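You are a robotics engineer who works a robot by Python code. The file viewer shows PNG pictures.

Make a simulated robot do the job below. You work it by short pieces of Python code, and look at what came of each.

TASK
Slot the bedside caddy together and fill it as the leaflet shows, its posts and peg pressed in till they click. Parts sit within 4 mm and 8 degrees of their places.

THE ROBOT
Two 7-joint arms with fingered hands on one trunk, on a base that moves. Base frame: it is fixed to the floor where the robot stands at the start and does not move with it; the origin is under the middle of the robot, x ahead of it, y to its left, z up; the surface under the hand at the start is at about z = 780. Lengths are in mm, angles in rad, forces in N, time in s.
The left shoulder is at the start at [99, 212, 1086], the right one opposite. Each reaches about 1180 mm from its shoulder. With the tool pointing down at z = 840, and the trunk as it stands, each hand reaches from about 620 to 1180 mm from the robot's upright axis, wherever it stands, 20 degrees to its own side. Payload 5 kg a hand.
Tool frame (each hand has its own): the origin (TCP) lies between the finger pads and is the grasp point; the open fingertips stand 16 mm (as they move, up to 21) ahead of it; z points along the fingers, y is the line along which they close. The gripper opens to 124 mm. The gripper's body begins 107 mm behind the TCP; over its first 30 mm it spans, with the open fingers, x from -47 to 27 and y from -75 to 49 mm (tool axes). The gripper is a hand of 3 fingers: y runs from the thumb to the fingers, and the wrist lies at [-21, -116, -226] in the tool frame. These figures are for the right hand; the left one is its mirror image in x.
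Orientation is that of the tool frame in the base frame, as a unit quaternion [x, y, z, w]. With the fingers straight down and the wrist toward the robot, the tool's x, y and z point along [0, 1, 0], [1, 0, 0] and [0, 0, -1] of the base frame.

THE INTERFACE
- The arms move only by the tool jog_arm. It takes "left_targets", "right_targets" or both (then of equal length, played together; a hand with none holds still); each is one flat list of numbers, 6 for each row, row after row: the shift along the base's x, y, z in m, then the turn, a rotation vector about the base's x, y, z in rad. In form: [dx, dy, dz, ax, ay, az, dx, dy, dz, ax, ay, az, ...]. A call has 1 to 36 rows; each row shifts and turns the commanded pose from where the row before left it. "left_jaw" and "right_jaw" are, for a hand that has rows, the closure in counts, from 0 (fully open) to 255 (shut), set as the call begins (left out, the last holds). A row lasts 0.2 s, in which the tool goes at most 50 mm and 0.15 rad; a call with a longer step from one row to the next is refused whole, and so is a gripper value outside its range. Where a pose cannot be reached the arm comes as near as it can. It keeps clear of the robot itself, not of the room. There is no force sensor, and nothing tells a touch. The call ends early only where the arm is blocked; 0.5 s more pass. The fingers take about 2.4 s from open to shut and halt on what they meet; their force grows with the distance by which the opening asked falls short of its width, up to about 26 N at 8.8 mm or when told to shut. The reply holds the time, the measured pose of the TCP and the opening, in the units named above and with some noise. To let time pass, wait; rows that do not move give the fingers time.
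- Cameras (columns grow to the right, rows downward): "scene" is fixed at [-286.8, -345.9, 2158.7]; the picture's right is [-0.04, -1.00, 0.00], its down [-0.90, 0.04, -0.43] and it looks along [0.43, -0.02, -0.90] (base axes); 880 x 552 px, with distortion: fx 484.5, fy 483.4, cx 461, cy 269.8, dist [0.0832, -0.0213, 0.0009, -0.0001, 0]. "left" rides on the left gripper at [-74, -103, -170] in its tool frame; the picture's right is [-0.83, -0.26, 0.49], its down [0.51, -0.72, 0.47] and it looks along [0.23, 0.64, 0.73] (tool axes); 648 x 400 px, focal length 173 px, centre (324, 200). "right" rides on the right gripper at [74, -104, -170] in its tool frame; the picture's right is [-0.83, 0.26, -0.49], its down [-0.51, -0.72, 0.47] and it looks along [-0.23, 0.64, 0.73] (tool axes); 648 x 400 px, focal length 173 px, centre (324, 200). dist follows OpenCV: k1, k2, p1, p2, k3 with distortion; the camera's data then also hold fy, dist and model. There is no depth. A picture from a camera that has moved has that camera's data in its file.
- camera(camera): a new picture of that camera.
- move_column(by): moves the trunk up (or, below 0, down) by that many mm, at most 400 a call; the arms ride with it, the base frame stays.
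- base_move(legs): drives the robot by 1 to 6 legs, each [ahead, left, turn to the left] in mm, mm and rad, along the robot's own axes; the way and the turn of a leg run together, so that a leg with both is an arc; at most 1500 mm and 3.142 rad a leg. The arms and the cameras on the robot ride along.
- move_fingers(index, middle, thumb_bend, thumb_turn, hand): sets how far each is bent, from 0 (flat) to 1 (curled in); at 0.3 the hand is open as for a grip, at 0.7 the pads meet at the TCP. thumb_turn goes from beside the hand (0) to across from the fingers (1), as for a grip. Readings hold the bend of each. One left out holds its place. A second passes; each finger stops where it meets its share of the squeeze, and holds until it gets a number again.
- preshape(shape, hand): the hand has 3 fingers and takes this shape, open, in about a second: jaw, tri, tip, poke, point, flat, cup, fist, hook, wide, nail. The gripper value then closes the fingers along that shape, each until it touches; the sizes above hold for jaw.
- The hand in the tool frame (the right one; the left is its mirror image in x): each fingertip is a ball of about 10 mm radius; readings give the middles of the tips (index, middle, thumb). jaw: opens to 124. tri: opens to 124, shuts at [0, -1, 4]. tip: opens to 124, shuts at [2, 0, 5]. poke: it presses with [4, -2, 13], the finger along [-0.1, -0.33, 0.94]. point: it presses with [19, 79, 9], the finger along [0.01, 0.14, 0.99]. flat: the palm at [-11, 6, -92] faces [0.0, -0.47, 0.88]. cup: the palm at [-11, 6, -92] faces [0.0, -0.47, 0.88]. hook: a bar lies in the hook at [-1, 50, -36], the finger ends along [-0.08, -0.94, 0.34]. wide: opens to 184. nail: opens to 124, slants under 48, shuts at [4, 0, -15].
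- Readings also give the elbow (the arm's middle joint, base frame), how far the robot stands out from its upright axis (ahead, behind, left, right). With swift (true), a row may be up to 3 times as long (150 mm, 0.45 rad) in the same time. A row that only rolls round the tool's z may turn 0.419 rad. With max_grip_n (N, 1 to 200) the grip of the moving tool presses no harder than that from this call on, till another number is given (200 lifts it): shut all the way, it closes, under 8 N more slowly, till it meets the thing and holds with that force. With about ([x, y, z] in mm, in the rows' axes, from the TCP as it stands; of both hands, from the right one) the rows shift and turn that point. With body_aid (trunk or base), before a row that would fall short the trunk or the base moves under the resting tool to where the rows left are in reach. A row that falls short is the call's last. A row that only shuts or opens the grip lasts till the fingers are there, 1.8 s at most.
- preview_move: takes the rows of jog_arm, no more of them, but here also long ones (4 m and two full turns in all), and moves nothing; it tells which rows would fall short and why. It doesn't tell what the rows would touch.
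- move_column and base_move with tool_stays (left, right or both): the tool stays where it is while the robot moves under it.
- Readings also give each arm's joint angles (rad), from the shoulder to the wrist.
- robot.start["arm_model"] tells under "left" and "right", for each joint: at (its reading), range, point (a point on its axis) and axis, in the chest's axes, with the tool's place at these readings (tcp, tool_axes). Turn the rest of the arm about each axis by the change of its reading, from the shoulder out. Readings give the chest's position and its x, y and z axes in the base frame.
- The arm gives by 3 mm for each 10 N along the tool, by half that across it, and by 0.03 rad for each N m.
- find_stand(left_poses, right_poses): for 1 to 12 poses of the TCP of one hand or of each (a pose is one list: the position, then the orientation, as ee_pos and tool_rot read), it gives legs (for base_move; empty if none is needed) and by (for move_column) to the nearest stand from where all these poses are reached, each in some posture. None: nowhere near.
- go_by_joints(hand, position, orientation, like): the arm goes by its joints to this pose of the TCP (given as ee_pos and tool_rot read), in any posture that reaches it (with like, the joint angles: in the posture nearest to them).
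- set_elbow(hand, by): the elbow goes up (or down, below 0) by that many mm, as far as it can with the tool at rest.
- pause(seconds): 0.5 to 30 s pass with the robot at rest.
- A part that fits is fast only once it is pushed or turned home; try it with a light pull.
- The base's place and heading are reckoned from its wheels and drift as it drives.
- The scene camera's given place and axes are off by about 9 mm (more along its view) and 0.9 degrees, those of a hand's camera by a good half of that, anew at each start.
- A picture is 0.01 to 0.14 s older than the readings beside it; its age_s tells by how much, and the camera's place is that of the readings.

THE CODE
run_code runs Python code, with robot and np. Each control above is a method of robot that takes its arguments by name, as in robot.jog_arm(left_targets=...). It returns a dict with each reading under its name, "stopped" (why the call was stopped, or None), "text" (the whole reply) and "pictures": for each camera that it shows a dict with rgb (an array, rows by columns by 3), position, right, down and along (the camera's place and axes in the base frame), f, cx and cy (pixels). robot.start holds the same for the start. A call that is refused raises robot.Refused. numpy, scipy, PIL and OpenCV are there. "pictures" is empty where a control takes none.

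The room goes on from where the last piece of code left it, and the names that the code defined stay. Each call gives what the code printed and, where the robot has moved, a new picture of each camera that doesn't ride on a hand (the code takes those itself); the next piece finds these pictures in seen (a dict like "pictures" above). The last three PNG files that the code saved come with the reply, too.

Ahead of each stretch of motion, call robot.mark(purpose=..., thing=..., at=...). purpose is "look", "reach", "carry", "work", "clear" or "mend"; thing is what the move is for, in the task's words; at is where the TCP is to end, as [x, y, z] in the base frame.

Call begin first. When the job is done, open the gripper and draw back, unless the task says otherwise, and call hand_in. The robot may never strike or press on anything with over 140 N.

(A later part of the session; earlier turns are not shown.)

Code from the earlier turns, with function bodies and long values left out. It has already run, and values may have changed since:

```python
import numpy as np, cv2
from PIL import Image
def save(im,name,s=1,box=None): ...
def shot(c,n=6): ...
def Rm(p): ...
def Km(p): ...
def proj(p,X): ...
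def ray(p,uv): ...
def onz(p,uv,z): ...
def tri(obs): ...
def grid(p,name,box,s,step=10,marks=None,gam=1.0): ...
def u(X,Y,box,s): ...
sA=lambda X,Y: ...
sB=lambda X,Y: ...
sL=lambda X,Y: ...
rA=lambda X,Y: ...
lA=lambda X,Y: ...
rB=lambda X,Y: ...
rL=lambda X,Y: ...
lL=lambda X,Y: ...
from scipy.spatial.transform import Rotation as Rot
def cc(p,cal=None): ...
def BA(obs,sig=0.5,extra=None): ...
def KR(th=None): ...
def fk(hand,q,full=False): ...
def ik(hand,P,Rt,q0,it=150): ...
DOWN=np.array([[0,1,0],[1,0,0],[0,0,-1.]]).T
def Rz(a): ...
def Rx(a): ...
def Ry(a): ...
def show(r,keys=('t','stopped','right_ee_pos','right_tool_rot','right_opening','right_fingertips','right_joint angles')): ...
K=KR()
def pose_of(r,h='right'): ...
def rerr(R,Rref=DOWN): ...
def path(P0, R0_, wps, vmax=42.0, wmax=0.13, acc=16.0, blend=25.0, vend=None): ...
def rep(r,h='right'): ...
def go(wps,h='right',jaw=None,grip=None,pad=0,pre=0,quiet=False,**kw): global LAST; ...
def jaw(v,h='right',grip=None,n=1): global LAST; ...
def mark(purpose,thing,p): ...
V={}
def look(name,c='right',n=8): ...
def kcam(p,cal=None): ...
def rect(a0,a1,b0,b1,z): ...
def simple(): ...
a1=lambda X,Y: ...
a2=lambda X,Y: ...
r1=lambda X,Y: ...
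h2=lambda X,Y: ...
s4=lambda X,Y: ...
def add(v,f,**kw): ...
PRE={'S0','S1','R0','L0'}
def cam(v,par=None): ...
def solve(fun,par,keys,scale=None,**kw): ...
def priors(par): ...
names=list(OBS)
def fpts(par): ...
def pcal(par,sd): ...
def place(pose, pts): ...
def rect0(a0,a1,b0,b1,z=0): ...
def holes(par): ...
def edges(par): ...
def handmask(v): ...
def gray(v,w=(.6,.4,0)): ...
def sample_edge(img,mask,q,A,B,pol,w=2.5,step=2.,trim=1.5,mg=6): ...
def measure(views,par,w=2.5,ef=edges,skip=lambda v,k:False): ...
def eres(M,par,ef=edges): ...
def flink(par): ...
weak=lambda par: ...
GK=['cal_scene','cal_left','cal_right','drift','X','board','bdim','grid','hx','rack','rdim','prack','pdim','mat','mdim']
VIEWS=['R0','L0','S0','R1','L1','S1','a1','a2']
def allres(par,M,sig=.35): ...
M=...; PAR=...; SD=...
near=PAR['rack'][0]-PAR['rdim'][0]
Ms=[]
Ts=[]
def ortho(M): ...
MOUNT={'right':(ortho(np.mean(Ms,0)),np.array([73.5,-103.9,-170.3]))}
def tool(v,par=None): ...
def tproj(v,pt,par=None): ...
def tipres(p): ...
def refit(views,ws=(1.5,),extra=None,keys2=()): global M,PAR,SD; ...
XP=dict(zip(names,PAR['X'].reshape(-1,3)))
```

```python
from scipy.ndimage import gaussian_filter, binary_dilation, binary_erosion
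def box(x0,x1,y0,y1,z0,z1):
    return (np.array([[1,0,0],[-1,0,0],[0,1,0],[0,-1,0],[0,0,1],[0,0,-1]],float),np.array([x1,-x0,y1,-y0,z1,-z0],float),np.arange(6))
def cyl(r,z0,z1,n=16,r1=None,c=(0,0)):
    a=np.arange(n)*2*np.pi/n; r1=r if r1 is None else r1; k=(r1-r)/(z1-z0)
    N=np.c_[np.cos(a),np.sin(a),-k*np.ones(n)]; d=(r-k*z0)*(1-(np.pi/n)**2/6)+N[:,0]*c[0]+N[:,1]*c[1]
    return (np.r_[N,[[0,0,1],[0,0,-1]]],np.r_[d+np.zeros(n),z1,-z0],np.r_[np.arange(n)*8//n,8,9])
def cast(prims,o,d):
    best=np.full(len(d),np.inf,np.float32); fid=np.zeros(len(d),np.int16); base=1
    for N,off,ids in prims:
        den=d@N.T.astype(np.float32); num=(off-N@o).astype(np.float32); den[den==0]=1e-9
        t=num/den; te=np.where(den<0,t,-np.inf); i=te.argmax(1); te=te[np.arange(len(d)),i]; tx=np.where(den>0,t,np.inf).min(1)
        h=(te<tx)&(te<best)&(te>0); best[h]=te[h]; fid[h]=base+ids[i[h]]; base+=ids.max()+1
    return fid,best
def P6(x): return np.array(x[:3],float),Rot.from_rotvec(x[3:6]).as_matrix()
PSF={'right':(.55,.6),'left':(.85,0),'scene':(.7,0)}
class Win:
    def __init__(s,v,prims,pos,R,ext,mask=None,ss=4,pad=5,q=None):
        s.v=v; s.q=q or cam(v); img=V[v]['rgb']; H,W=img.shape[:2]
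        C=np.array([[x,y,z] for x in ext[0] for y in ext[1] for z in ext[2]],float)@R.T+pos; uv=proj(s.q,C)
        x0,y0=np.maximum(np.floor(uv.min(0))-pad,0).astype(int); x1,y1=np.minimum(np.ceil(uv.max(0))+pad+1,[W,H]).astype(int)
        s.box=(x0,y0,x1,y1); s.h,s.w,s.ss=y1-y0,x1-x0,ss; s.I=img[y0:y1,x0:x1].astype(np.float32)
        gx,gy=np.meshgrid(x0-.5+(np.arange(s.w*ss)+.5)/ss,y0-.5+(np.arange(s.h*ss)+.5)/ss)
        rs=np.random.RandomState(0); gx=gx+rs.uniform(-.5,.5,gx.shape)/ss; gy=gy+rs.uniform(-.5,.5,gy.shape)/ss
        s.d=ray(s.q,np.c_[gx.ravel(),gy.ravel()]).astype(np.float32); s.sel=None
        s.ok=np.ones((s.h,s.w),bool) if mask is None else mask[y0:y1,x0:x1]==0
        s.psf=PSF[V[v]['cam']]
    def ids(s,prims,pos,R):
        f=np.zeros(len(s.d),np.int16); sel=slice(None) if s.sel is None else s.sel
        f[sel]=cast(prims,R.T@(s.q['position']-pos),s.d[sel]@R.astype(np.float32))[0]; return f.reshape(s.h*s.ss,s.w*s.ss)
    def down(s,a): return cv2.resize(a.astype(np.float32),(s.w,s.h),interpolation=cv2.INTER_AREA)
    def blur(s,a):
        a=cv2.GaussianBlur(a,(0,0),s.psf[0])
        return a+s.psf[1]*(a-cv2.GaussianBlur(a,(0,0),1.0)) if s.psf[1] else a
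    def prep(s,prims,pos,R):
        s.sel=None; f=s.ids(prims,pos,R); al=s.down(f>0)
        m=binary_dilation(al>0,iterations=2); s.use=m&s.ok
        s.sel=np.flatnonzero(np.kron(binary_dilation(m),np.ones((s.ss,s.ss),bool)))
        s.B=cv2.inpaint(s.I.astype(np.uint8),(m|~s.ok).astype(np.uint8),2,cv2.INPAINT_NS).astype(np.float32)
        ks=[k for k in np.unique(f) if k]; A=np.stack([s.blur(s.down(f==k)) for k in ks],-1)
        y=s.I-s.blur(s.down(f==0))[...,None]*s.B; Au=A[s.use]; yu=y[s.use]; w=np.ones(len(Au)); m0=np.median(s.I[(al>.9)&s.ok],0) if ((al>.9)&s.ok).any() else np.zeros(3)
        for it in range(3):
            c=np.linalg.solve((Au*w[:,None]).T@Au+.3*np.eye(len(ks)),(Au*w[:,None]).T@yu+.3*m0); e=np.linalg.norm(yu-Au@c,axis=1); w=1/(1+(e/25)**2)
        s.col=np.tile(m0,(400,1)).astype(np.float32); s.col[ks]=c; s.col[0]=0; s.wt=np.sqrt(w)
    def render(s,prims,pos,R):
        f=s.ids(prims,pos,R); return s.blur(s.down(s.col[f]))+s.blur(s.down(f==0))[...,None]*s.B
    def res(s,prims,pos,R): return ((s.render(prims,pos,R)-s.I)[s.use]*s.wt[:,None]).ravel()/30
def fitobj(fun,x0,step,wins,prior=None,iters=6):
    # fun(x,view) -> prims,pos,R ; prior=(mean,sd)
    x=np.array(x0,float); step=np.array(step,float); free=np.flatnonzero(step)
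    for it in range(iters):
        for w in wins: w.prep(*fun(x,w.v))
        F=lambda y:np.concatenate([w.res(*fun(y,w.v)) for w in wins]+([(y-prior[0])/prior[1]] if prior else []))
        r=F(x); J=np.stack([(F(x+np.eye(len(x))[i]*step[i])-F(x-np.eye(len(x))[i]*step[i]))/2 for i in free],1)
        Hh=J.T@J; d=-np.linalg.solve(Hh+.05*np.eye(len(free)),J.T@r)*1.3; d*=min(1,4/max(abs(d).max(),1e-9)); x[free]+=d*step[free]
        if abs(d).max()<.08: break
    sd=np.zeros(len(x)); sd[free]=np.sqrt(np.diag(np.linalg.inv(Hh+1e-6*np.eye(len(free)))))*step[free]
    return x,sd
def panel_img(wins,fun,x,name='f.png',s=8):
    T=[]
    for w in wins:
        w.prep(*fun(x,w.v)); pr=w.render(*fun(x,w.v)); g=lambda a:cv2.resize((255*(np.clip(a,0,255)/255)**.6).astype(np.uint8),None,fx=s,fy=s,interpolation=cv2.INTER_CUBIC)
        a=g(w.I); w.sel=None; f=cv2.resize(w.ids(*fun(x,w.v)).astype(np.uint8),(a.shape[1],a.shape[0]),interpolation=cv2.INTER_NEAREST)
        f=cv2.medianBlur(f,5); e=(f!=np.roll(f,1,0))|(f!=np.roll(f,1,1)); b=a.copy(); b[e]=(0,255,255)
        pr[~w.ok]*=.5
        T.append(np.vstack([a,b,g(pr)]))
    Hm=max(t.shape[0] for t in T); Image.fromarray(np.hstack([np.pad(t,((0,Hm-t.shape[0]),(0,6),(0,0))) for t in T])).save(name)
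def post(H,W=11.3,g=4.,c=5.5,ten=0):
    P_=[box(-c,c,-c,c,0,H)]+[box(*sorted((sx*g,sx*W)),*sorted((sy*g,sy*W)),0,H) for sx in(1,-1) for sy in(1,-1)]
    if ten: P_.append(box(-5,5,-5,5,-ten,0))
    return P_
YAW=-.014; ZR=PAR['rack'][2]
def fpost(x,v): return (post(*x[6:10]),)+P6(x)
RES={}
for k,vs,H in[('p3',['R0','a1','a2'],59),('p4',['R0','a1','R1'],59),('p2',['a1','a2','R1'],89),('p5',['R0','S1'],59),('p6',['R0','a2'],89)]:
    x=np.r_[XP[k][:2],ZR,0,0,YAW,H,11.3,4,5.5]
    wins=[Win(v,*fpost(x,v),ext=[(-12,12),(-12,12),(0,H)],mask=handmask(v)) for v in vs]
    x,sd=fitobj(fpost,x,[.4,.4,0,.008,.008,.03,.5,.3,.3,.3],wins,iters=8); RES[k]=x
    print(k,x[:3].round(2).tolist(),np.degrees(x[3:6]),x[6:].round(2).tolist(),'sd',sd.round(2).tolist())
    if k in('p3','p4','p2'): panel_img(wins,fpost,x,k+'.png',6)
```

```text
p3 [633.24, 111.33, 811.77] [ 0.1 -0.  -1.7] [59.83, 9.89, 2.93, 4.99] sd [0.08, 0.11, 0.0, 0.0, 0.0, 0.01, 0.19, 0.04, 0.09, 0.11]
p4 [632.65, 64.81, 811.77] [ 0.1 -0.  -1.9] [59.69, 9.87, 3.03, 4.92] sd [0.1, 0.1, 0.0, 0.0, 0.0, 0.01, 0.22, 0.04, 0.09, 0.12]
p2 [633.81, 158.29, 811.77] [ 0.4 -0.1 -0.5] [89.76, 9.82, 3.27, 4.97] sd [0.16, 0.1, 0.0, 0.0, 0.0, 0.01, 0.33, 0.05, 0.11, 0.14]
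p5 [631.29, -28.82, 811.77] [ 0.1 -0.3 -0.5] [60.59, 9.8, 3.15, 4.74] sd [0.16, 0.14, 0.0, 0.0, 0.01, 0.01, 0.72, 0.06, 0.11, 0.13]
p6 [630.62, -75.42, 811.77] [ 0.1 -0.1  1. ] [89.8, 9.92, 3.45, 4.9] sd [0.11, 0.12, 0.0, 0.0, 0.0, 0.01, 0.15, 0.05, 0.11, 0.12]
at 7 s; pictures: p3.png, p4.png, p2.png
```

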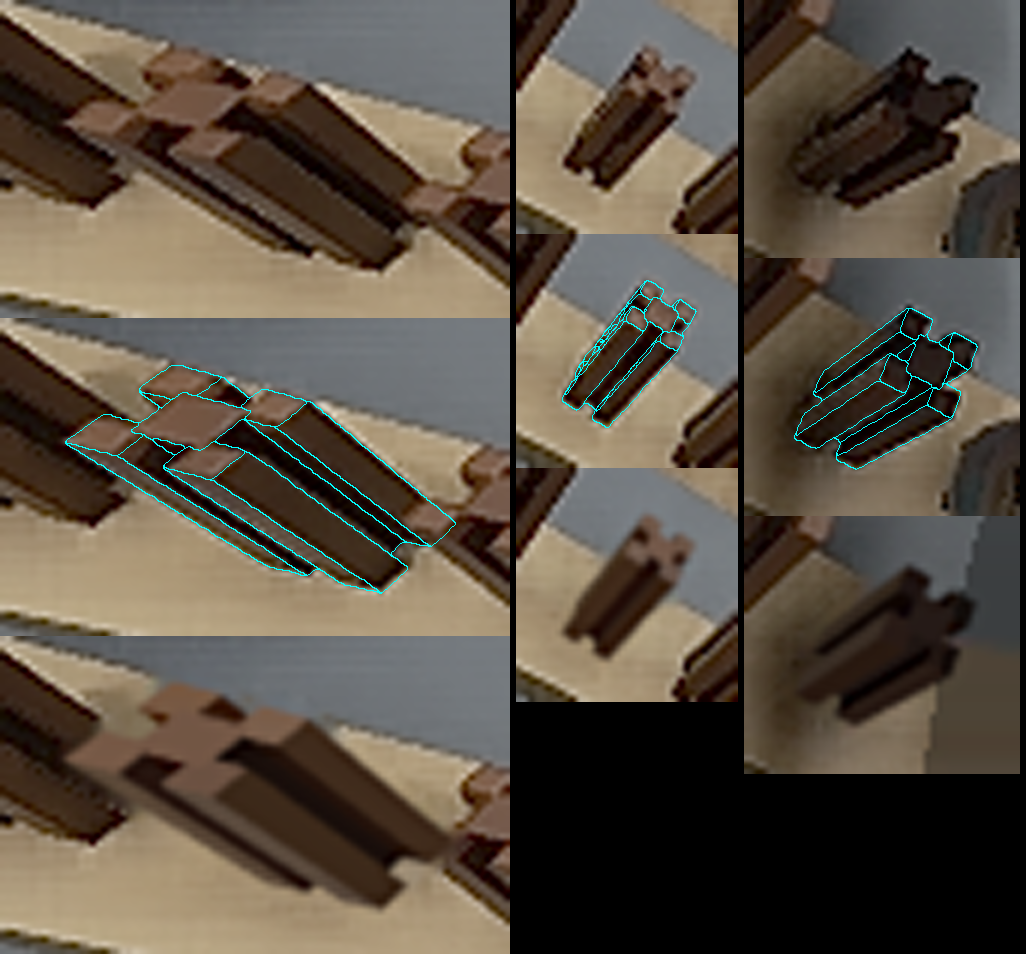

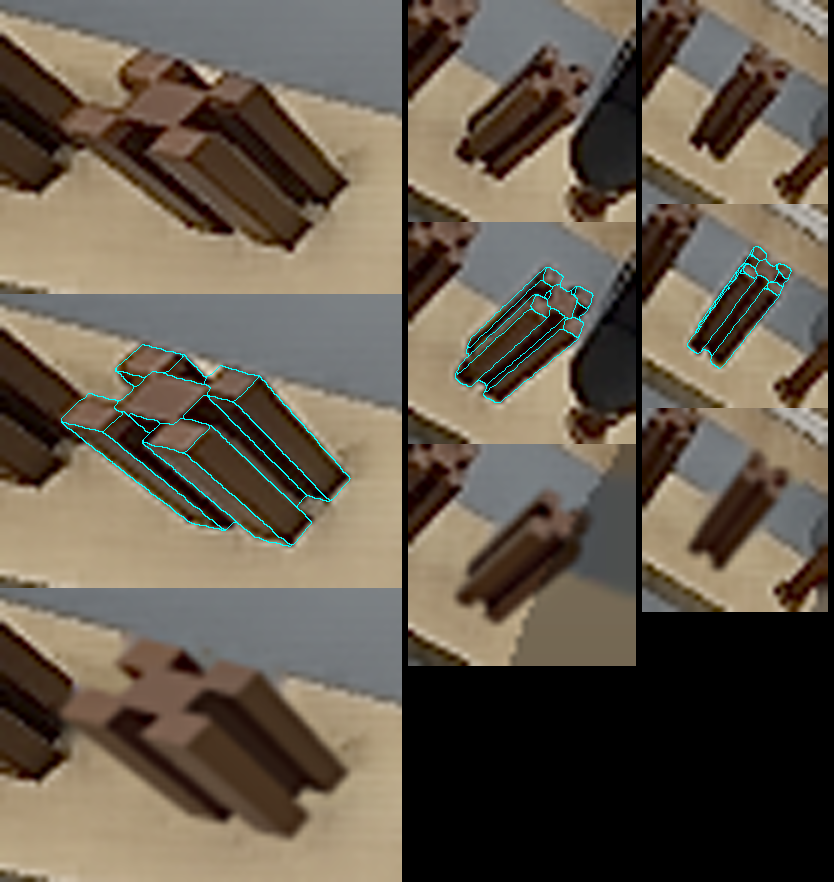

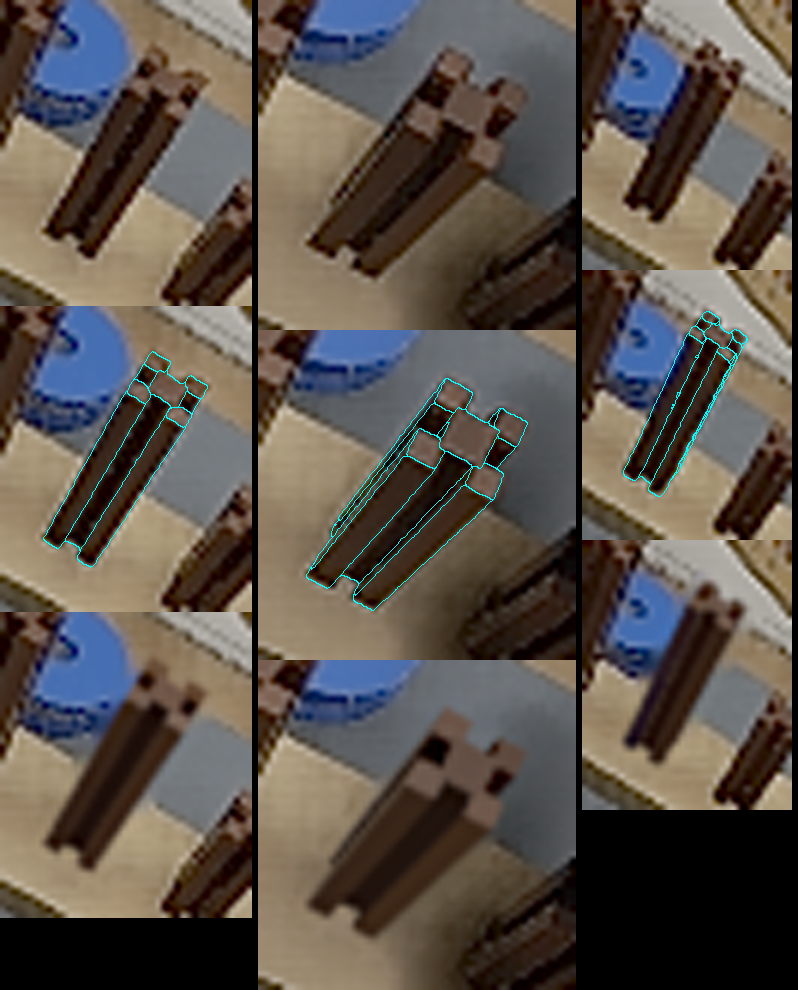

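```python
PSF['right']=(.42,.9)
def RD(yaw=0,ra=0,rb=0): return Rot.from_rotvec(np.radians([ra,rb,0])).as_matrix()@Rz(np.radians(yaw))@DOWN
POST={'p1':[634.4,204.9],'p2':[633.8,158.2],'p3':[633.2,111.4],'p4':[632.6,64.8],'p5':[631.3,-28.7],'p6':[630.6,-75.4]}
r=go([([634.6,111.2,905],RD(-1.5)),[634.6,111.2,863.5]],pad=1)
look('b1')
def regview(v,use=('board','h','rack','prack'),sig=(.001,.4),w=(2,1.2),show=True):
    # small correction of one view's pose from the fixed edges
    global PAR
    PAR['n_'+v]=np.zeros(6)
    for ww in w:
        M1=measure([v],PAR,ww,skip=lambda v,k:not k.startswith(use))
        PAR,sd,s=solve(lambda p:np.r_[allres(p,M1),p['n_'+v]/np.array([sig[0]]*3+[sig[1]]*3)],PAR,['n_'+v],loss='cauchy',f_scale=1.5,max_nfev=15)
    n=PAR['n_'+v]; r=eres(M1,PAR)[v]
    if show: print(v,'view corr',np.degrees(n[:3]).round(2).tolist(),n[3:].round(2).tolist(),'n',len(r),'res',round(np.median(abs(r))*1.48,2))
regview('b1'); P_,Rt=tool('b1'); print(P_,rerr(Rt))
q=cam('b1'); x=np.r_[POST['p3'],ZR,0,0,YAW]
def wire(q,pos,R,H,W=10,z0=0):
    L=[]
    for z in(z0,H): L.append(proj(q,np.array([[-W,-W,z],[W,-W,z],[W,W,z],[-W,W,z],[-W,-W,z]])@R.T+pos))
    for sx,sy in((-1,1),(1,1),(-1,-1)): L.append(proj(q,np.array([[sx*W,sy*W,z0],[sx*W,sy*W,H]])@R.T+pos))
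    return L
grid(V['b1'],'r.png',(270,190,380,300),10,10,wire(q,*P6(x),60)+[tproj('b1',t) for t in r['right_fingertips']],gam=.55)
```

```text
t=8.1 stop=None pos [634.2 110.9 862.8] dev [-0.4 -0.3 -0.7] rot dev [-0.07, 0.09, -0.02] open 46.1 tips [[1.0, 32.1, 4.8], [-12.6, -4.0, -57.2], [-0.7, -34.6, 3.7]]
b1 view corr [0.03, -0.02, 0.01] [-0.04, -0.3, 0.87] n 264 res 0.1
[633.3 110.3 864. ] [-0.   0.  -1.5]
at 8 s; pictures: scene, r.png
```

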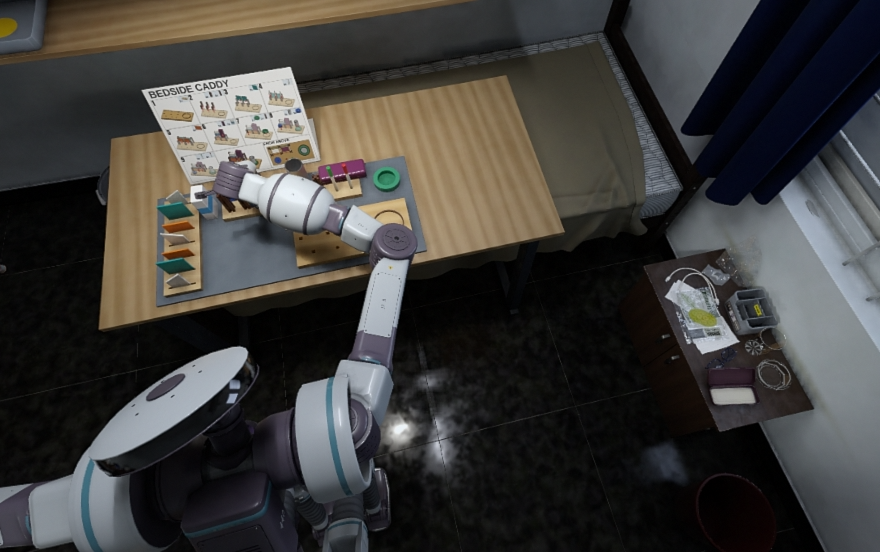

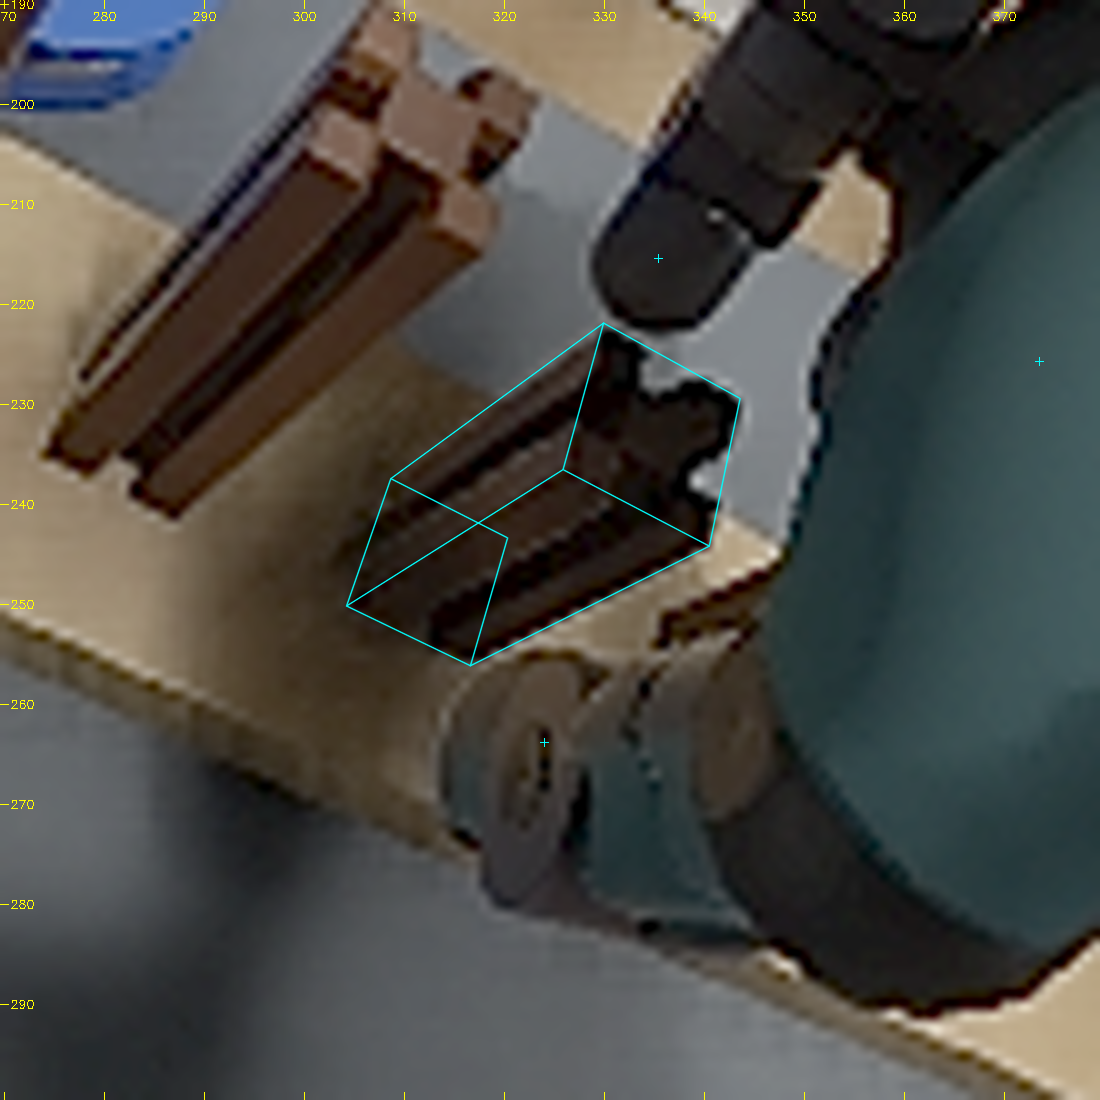

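```python
r=jaw(255); print(r['right_bend'])
look('b2'); regview('b2'); P_,Rt=tool('b2'); print(P_,rerr(Rt))
q=cam('b2')
grid(V['b2'],'r.png',(270,190,380,300),10,10,wire(q,*P6(x),60)+[tproj('b2',t) for t in r['right_fingertips']],gam=.5)
```

```text
t=10.2 stop=None pos [634.  111.4 862.8] dev [-0.6  0.2 -0.7] rot dev [0.0, 0.0, -0.18] open 13.1 tips [[7.3, 11.9, 4.3], [-13.4, -4.2, -64.5], [-3.8, -14.1, 1.9]]
[0.69, 0.97, 0.66, 1.0]
b2 view corr [0.04, -0.23, -0.02] [-1.18, -0.31, 1.09] n 226 res 0.1
[633.3 109.7 864.4] [ 0.  -0.2 -1.6]
at 11 s; pictures: scene, r.png
```

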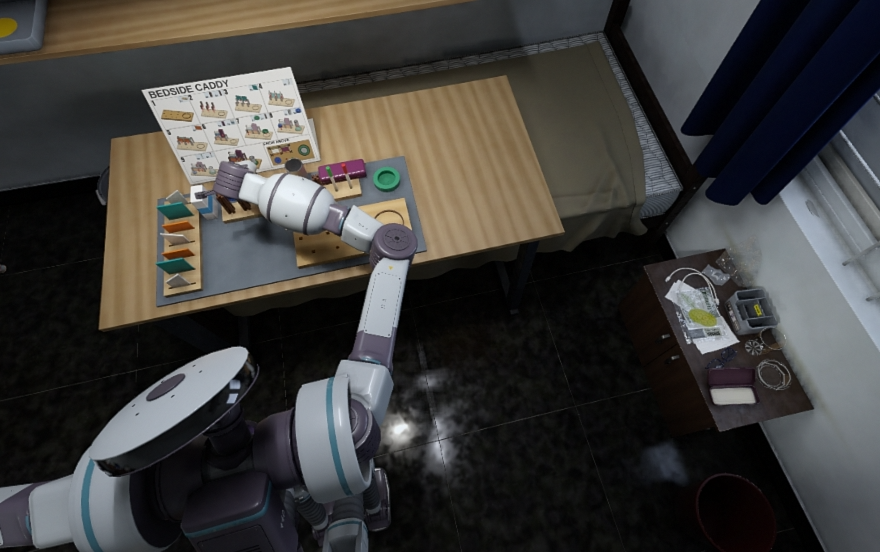

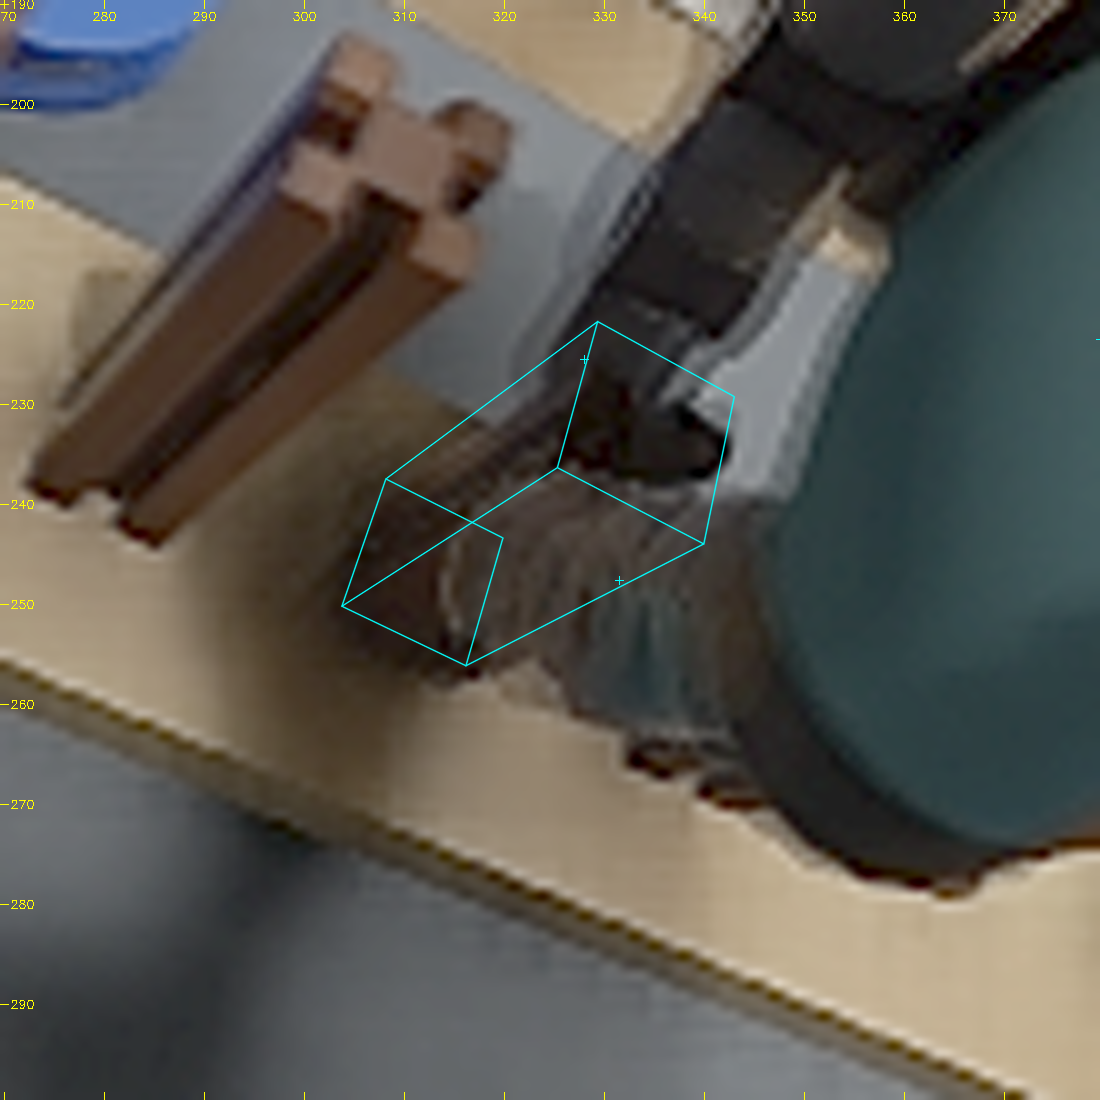

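```python
look('b3'); look('S2','scene'); PRE.add('S2')
regview('b3',use=('board','h','prack')); q=cam('b3')
grid(V['b3'],'r.png',(270,190,380,300),10,10,wire(q,*P6(x),60),gam=.5)
grid(V['b3'],'r2.png',(150,120,520,400),4,20,[proj(q,np.array(e[:2])) for e in edges(PAR).values()],gam=.7)
```

```text
b3 view corr [0.07, -0.03, -0.02] [-0.28, -0.01, 1.28] n 187 res 0.07
at 11 s; pictures: r.png, r2.png
```

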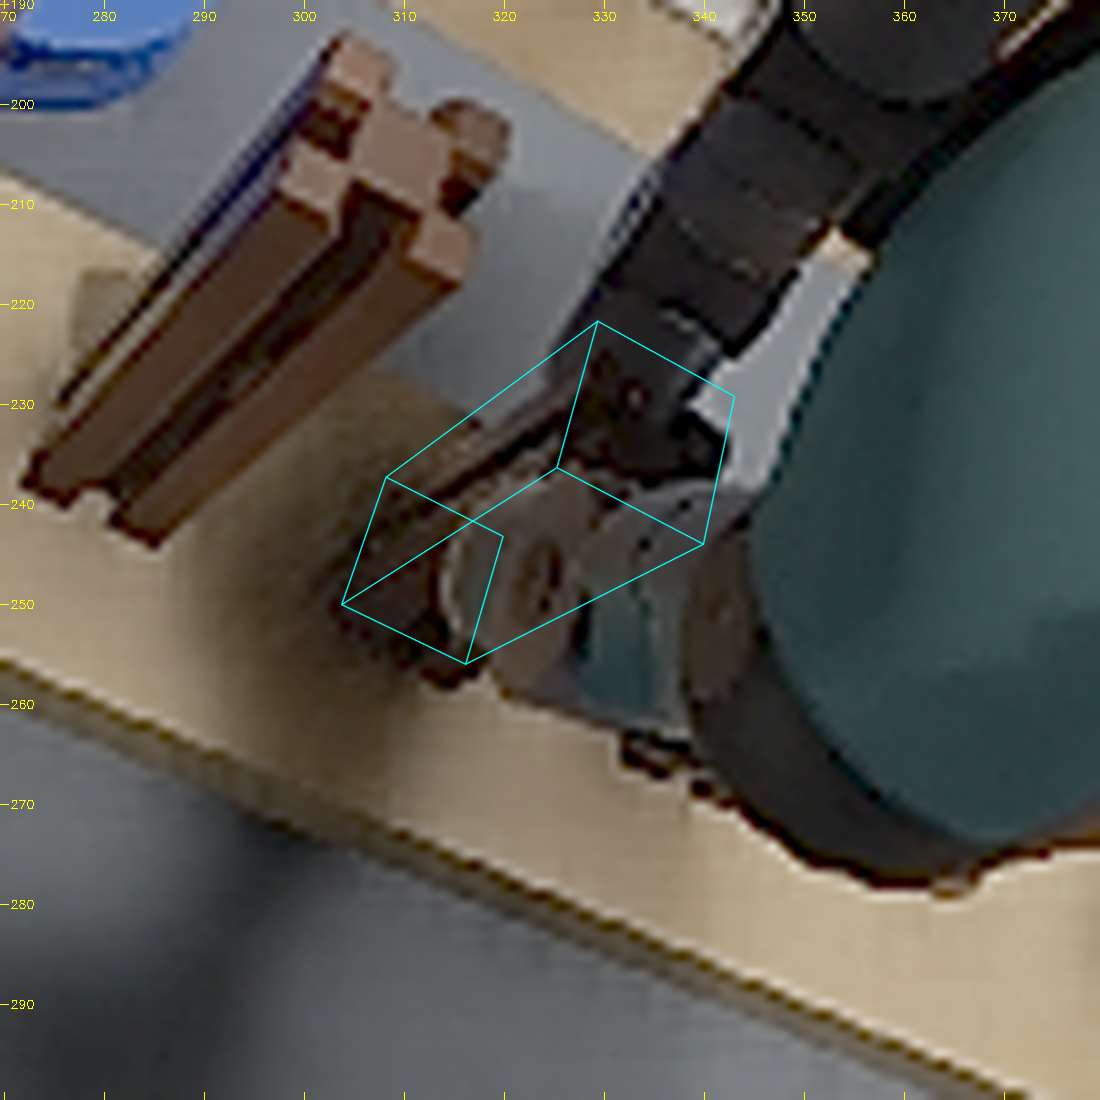

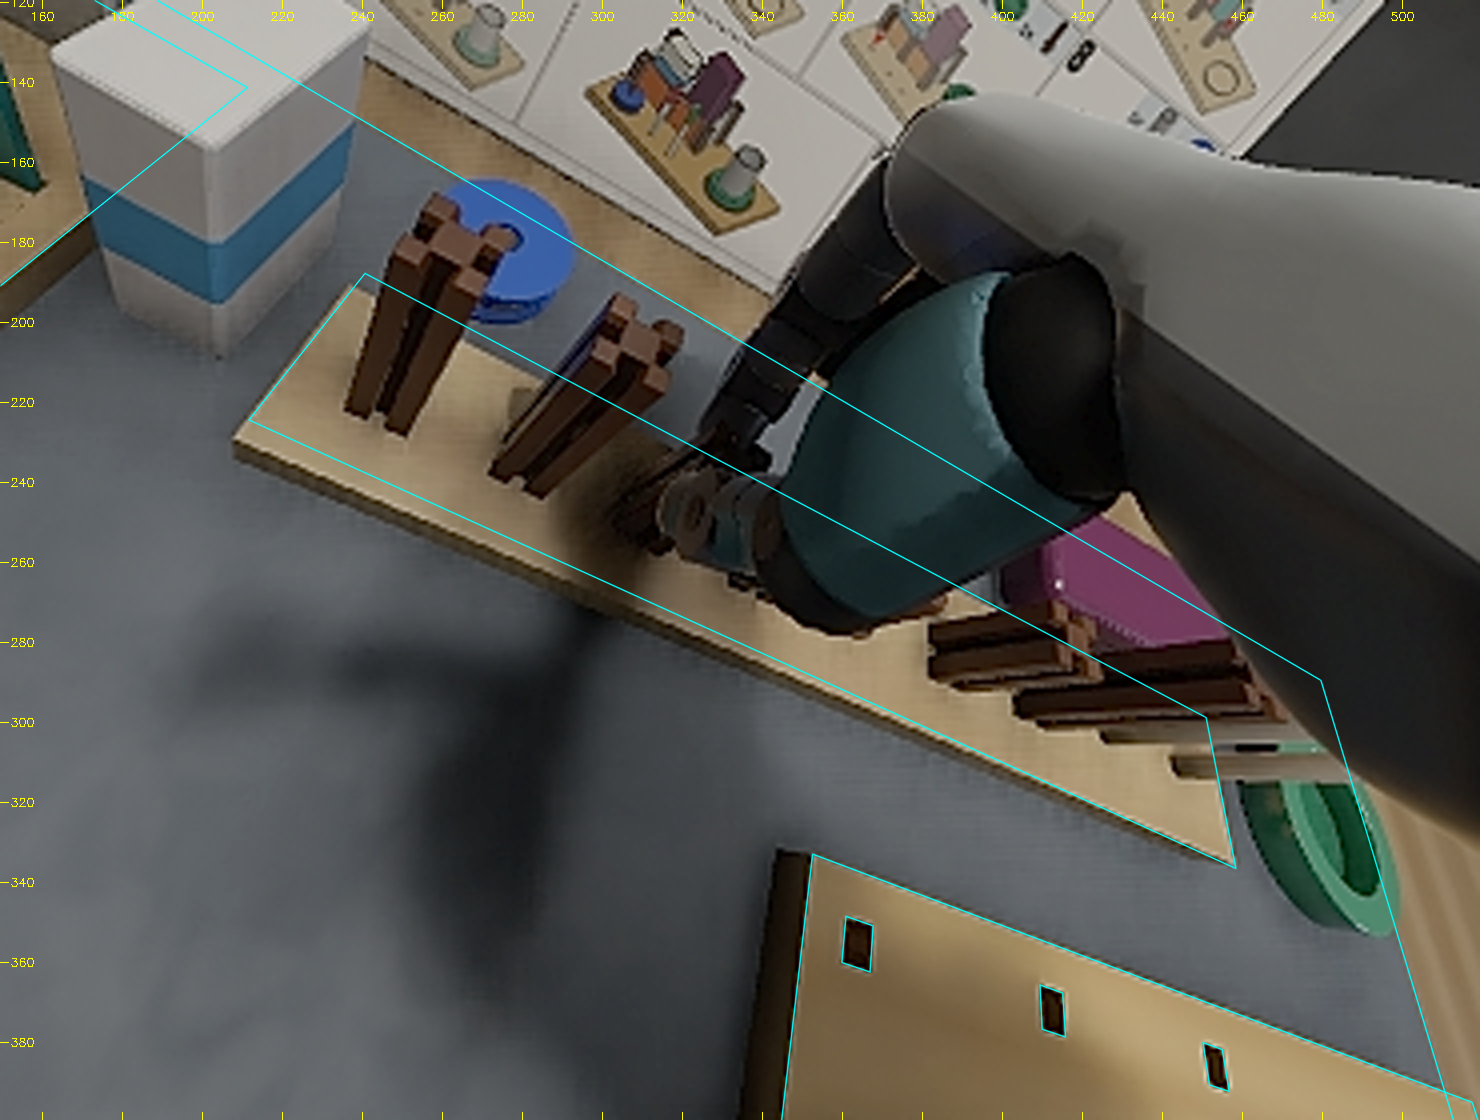

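```python
r=robot.pause(seconds=0.5); LAST=r; rep(r); print(r['right_bend'])
ps=[robot.camera(camera='right')['pictures']['right'] for i in range(4)]
print([p['age_s'] for p in ps],[p['position'].tolist() for p in ps])
Image.fromarray(np.hstack([cv2.resize((255*(p['rgb'][210:275,295:355]/255)**.5).astype(np.uint8),None,fx=6,fy=6,interpolation=cv2.INTER_CUBIC) for p in ps])).save('r2.png')
look('b4',n=12); regview('b4',use=('board','h','prack')); q=cam('b4')
grid(V['b4'],'r.png',(290,205,360,275),14,10,[tproj('b4',t) for t in r['right_fingertips']],gam=.45)
```

```text
t=11.6 stop=None pos [632.7 109.3 863.1] dev [-1.9 -1.9 -0.4] rot dev [0.02, 0.16, -0.02] open 13.9 tips [[3.6, 12.9, 3.4], [-12.9, -1.7, -72.1], [3.7, -14.9, 3.6]]
[0.68, 1.0, 0.66, 1.0]
[0.027, 0.027, 0.027, 0.027] [[484.1, 288.5, 1033.4], [484.1, 288.5, 1033.4], [484.1, 288.5, 1033.4], [484.1, 288.5, 1033.4]]
b4 view corr [0.05, -0.04, -0.03] [-0.21, -0.05, 1.14] n 187 res 0.08
at 12 s; pictures: scene, r2.png, r.png
```

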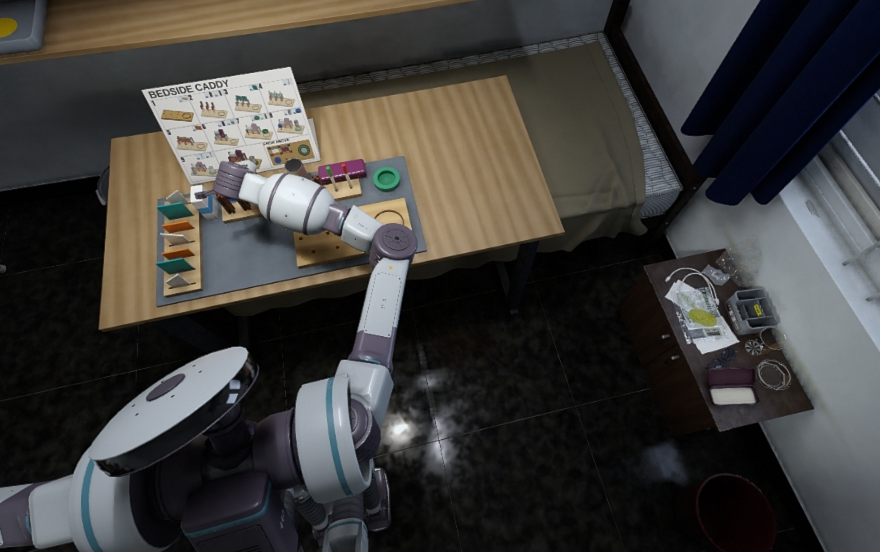

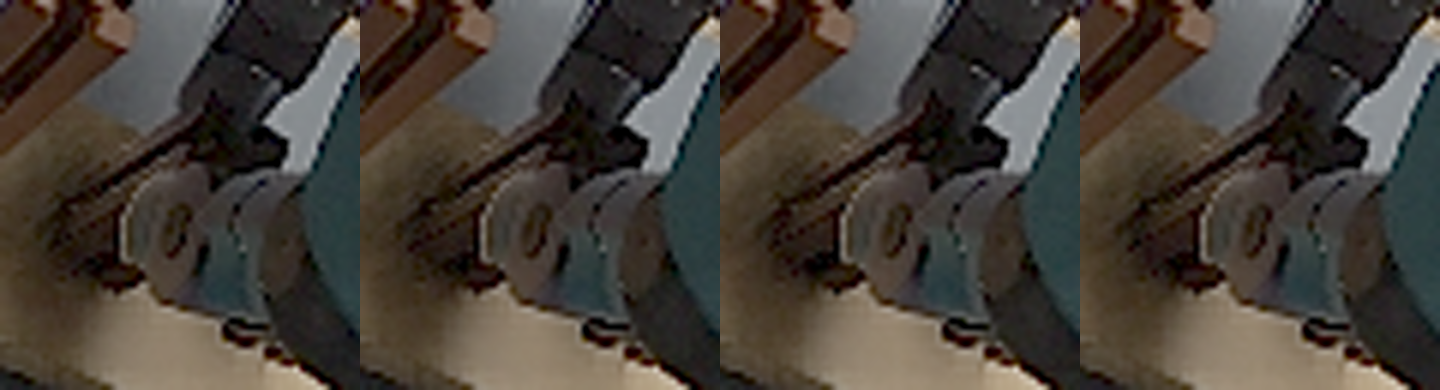

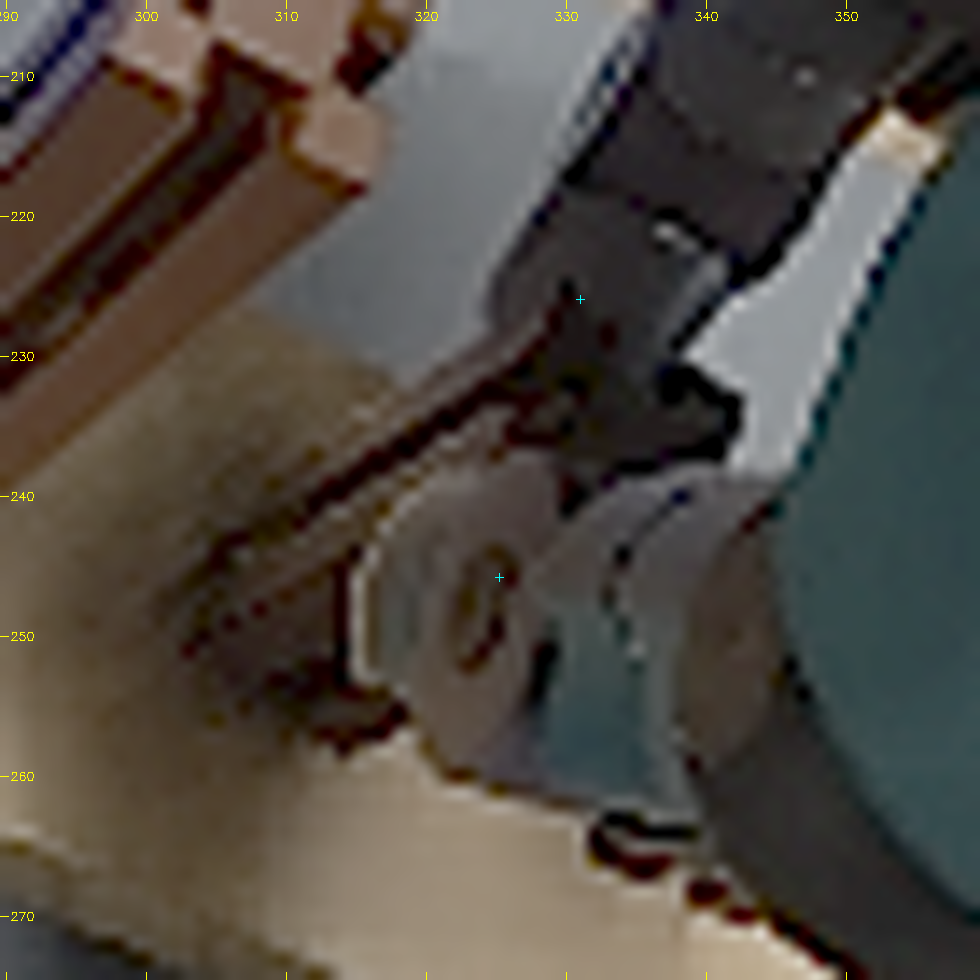

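```python
mark('carry','short post',[477,10,868])
r=go([[633.4,110,866],[633.4,110,905]],vmax=10,acc=4)
look('b5',n=12); regview('b5',use=('board','h','prack')); q=cam('b5')
grid(V['b5'],'r.png',(280,205,360,285),12,10,[tproj('b5',t) for t in r['right_fingertips']],gam=.45)
grid(V['b5'],'r2.png',(150,120,520,400),4,20,[proj(q,np.array(e[:2])) for e in edges(PAR).values()],gam=.7)
```

```text
t=13.5 stop=None pos [631.8 108.2 905.6] dev [-1.6 -1.8  0.6] rot dev [0.02, 0.16, -0.02] open 12.7 tips [[3.6, 12.9, 3.4], [-12.9, -1.7, -72.1], [2.3, -15.7, 2.7]]
b5 view corr [0.01, -0.07, -0.09] [-0.72, -0.33, 2.05] n 192 res 0.1
at 13 s; pictures: scene, r.png, r2.png
```

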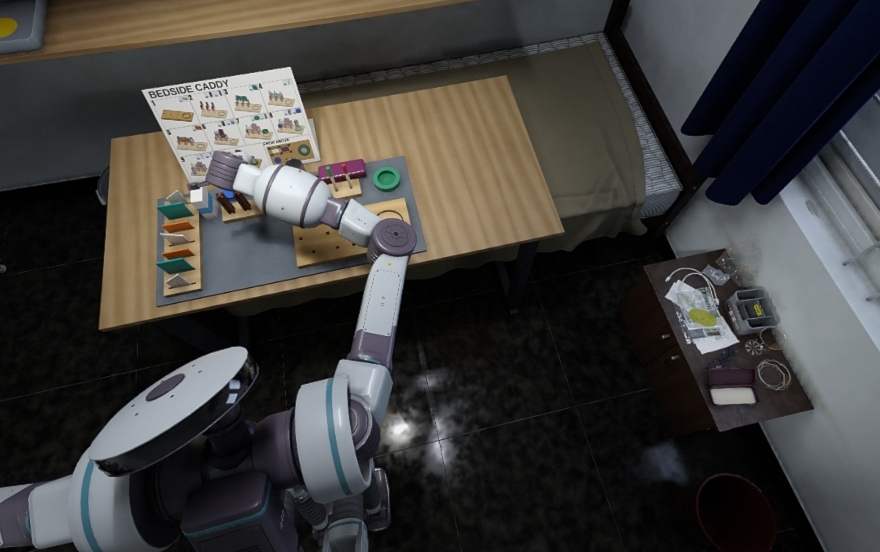

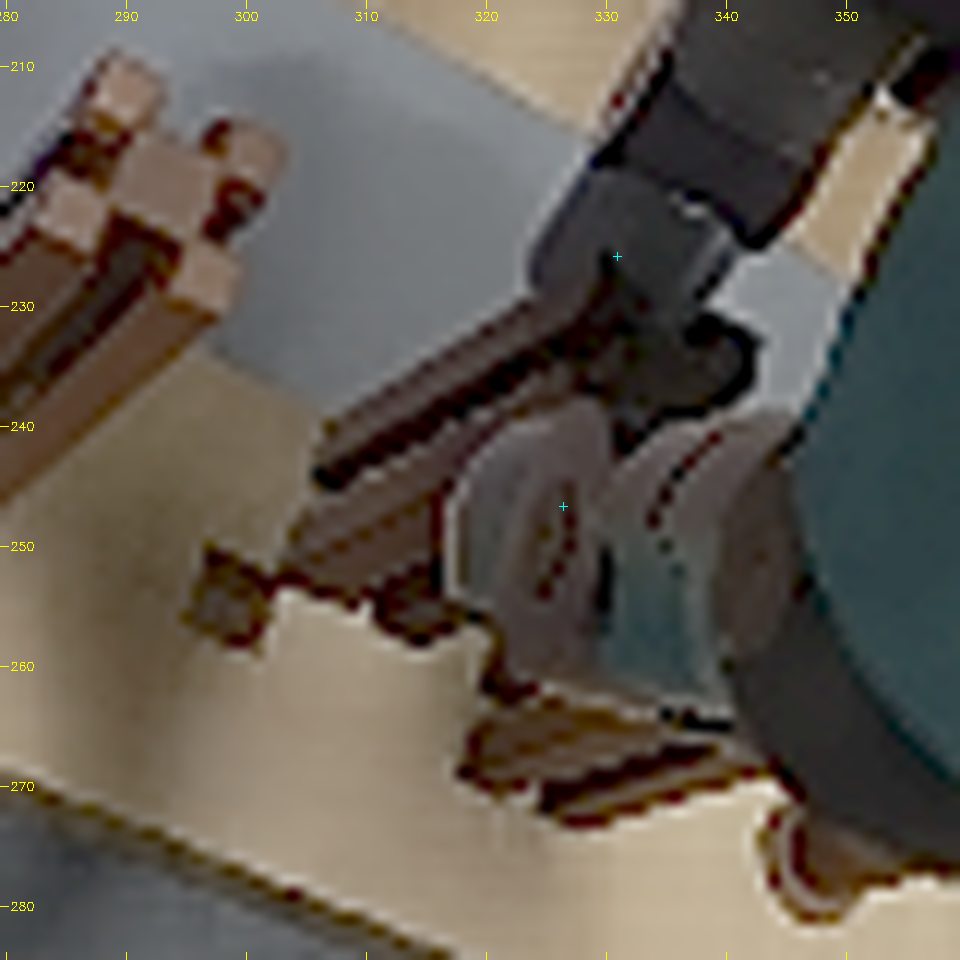

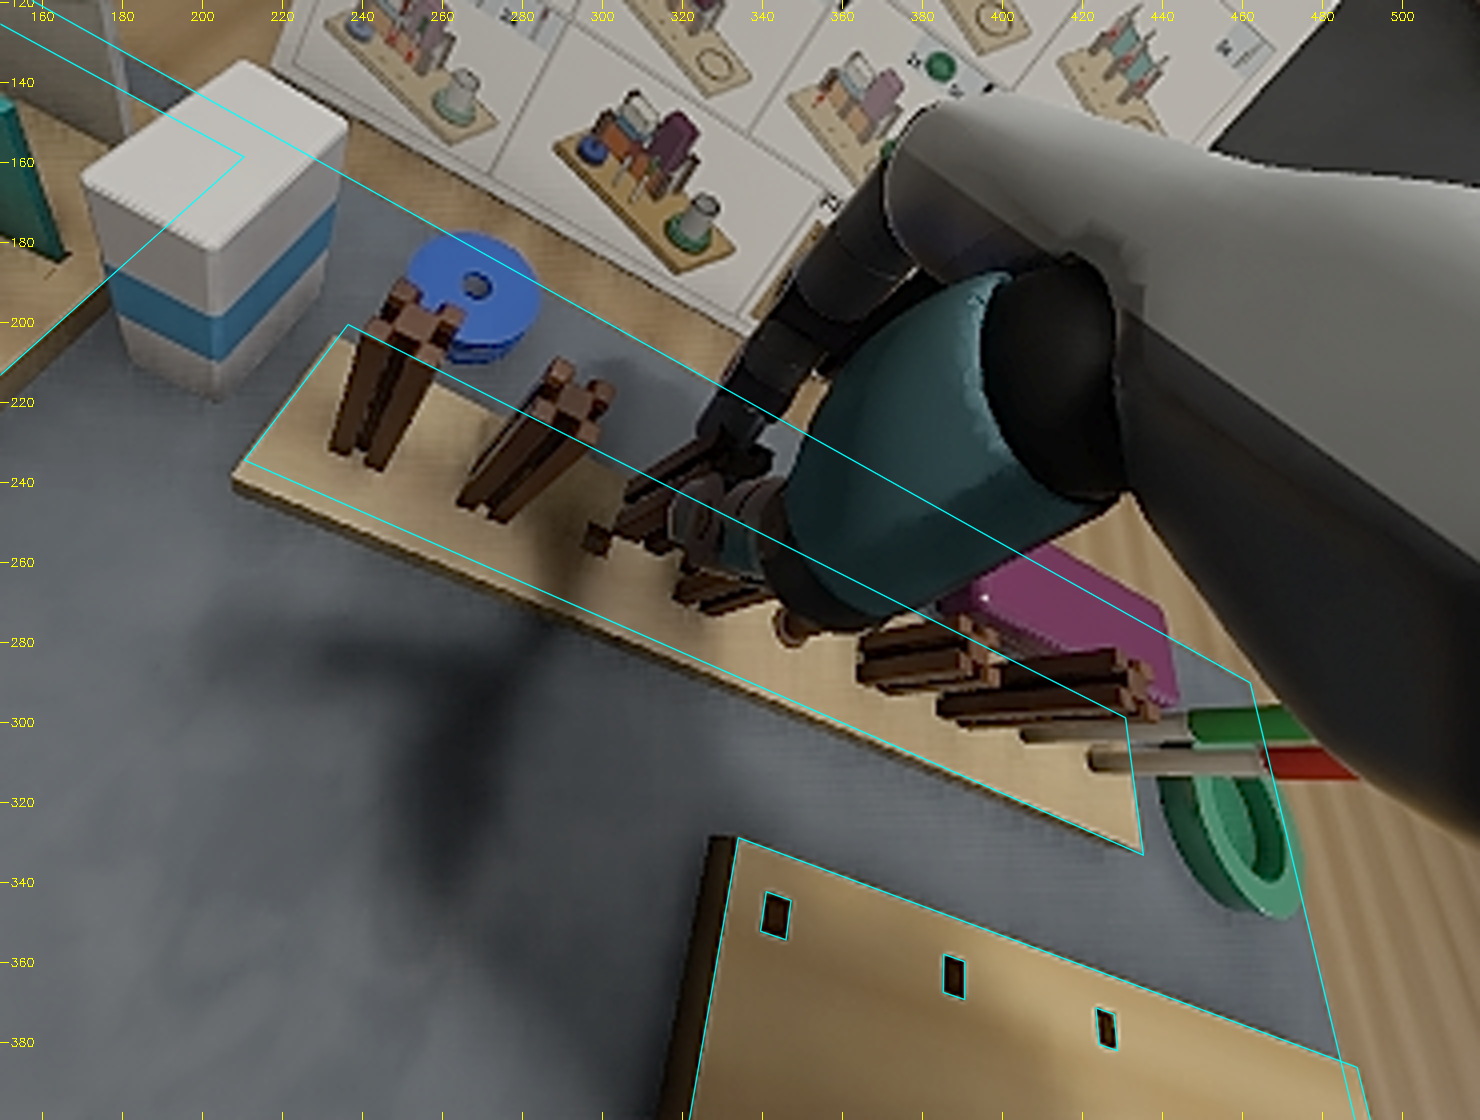

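```python
PAR['rack_old']=PAR['rack'].copy()
def fitplate(name,views,prefix,ws=(6,3,1.5)):
    global PAR
    for w in ws:
        M1=measure(views,PAR,w,skip=lambda v,k:not k.startswith(prefix)); z=PAR[name][2]
        PAR,sd,s=solve(lambda p:np.r_[allres(p,M1),(p[name][2]-z)/.01],PAR,[name],loss='cauchy',f_scale=3 if w>2 else 1.5,max_nfev=20)
    print(name,PAR[name].round(3).tolist(),{v:round(np.median(abs(r))*1.48,2) for v,r in eres(M1,PAR).items()})
PAR['rack']=PAR['rack']+[-3.5,1,0,.016]
fitplate('rack',['b4'],'rack'); fitplate('rack',['b5'],'rack')
def inrack(k): return place(PAR['rack'],(np.r_[POST[k],ZR]-PAR['rack_old'][:3])@Rz(PAR['rack_old'][3]))
print({k:inrack(k) for k in POST})
def pmask(v,*polys):
    m=np.zeros(V[v]['rgb'].shape[:2],np.uint8)
    for Q in polys: cv2.fillPoly(m,[np.round(np.array(Q)).astype(np.int32)],1)
    return m
THUMB=[[314,243],[319,238],[328,235],[333,238],[344,236],[350,215],[360,200],[380,200],[380,290],[317,275],[317,258],[314,255]]
INDEX=[[321,230],[323,218],[345,180],[370,190],[346,225],[339,232],[332,233],[329,225],[326,229]]
def held(prims):
    def f(x,v):
        P_,Rt=tool(v); p,R=P6(x); return prims,P_+Rt@p,Rt@R@DOWN.T
    return f
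# x: origin of the part (middle of its foot) in the tool frame, and its turn in the tool frame
PS=post(60,9.88,3.05,4.95,ten=14); PT=post(90,9.88,3.05,4.95,ten=14)
for v in('b4','b5'):
    f=held(PS); x=np.array([3,-1.5,52.4,0,0,0.])
    wins=[Win(v,*f(x,v),ext=[(-12,12),(-12,12),(-14,60)],mask=pmask(v,THUMB,INDEX))]
    x,sd=fitobj(f,x,[.4,.4,.6,.01,.01,.03],wins,prior=(np.array([3,-1.5,52.4,0,0,0.]),np.array([5,5,1,.1,.1,.1])),iters=12)
    pr,pos,R=f(x,v); print(v,x[:3],np.degrees(x[3:]),'sd',sd[:3],np.degrees(sd[3:]),'world foot',pos,'tilt',rerr(R,np.eye(3)),'at tips',x[:3]+P6(x)[1]@[0,0,-49])
    panel_img(wins,f,x,v+'.png',7)
```

```text
rack [629.498, 19.307, 811.768, 0.004] {'b4': np.float64(0.11)}
rack [629.484, 19.299, 811.767, 0.004] {'b5': np.float64(0.09)}
{'p1': array([628.5, 205.8, 811.8]), 'p2': array([628.7, 159.1, 811.8]), 'p3': array([628.9, 112.3, 811.8]), 'p4': array([629.2,  65.7, 811.8]), 'p5': array([629.5, -27.8, 811.8]), 'p6': array([629.6, -74.5, 811.8])}
b4 [ 4.5 -2.8 52.3] [ 0.2  1.6 12.8] sd [0.6 0.6 0.7] [0.8 0.7 1.5] world foot [630.6 114.2 812. ] tilt [  1.6   0.2 -14.4] at tips [ 3.1 -2.8  3.3]
b5 [ 3.9 -4.1 51.9] [ 0.7 -0.3  7.5] sd [0.3 0.3 0.6] [0.5 0.4 1.1] world foot [628.5 111.8 852.9] tilt [-0.3  0.8 -9.1] at tips [ 4.1 -3.4  2.9]
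at 13 s; pictures: b4.png, b5.png
```

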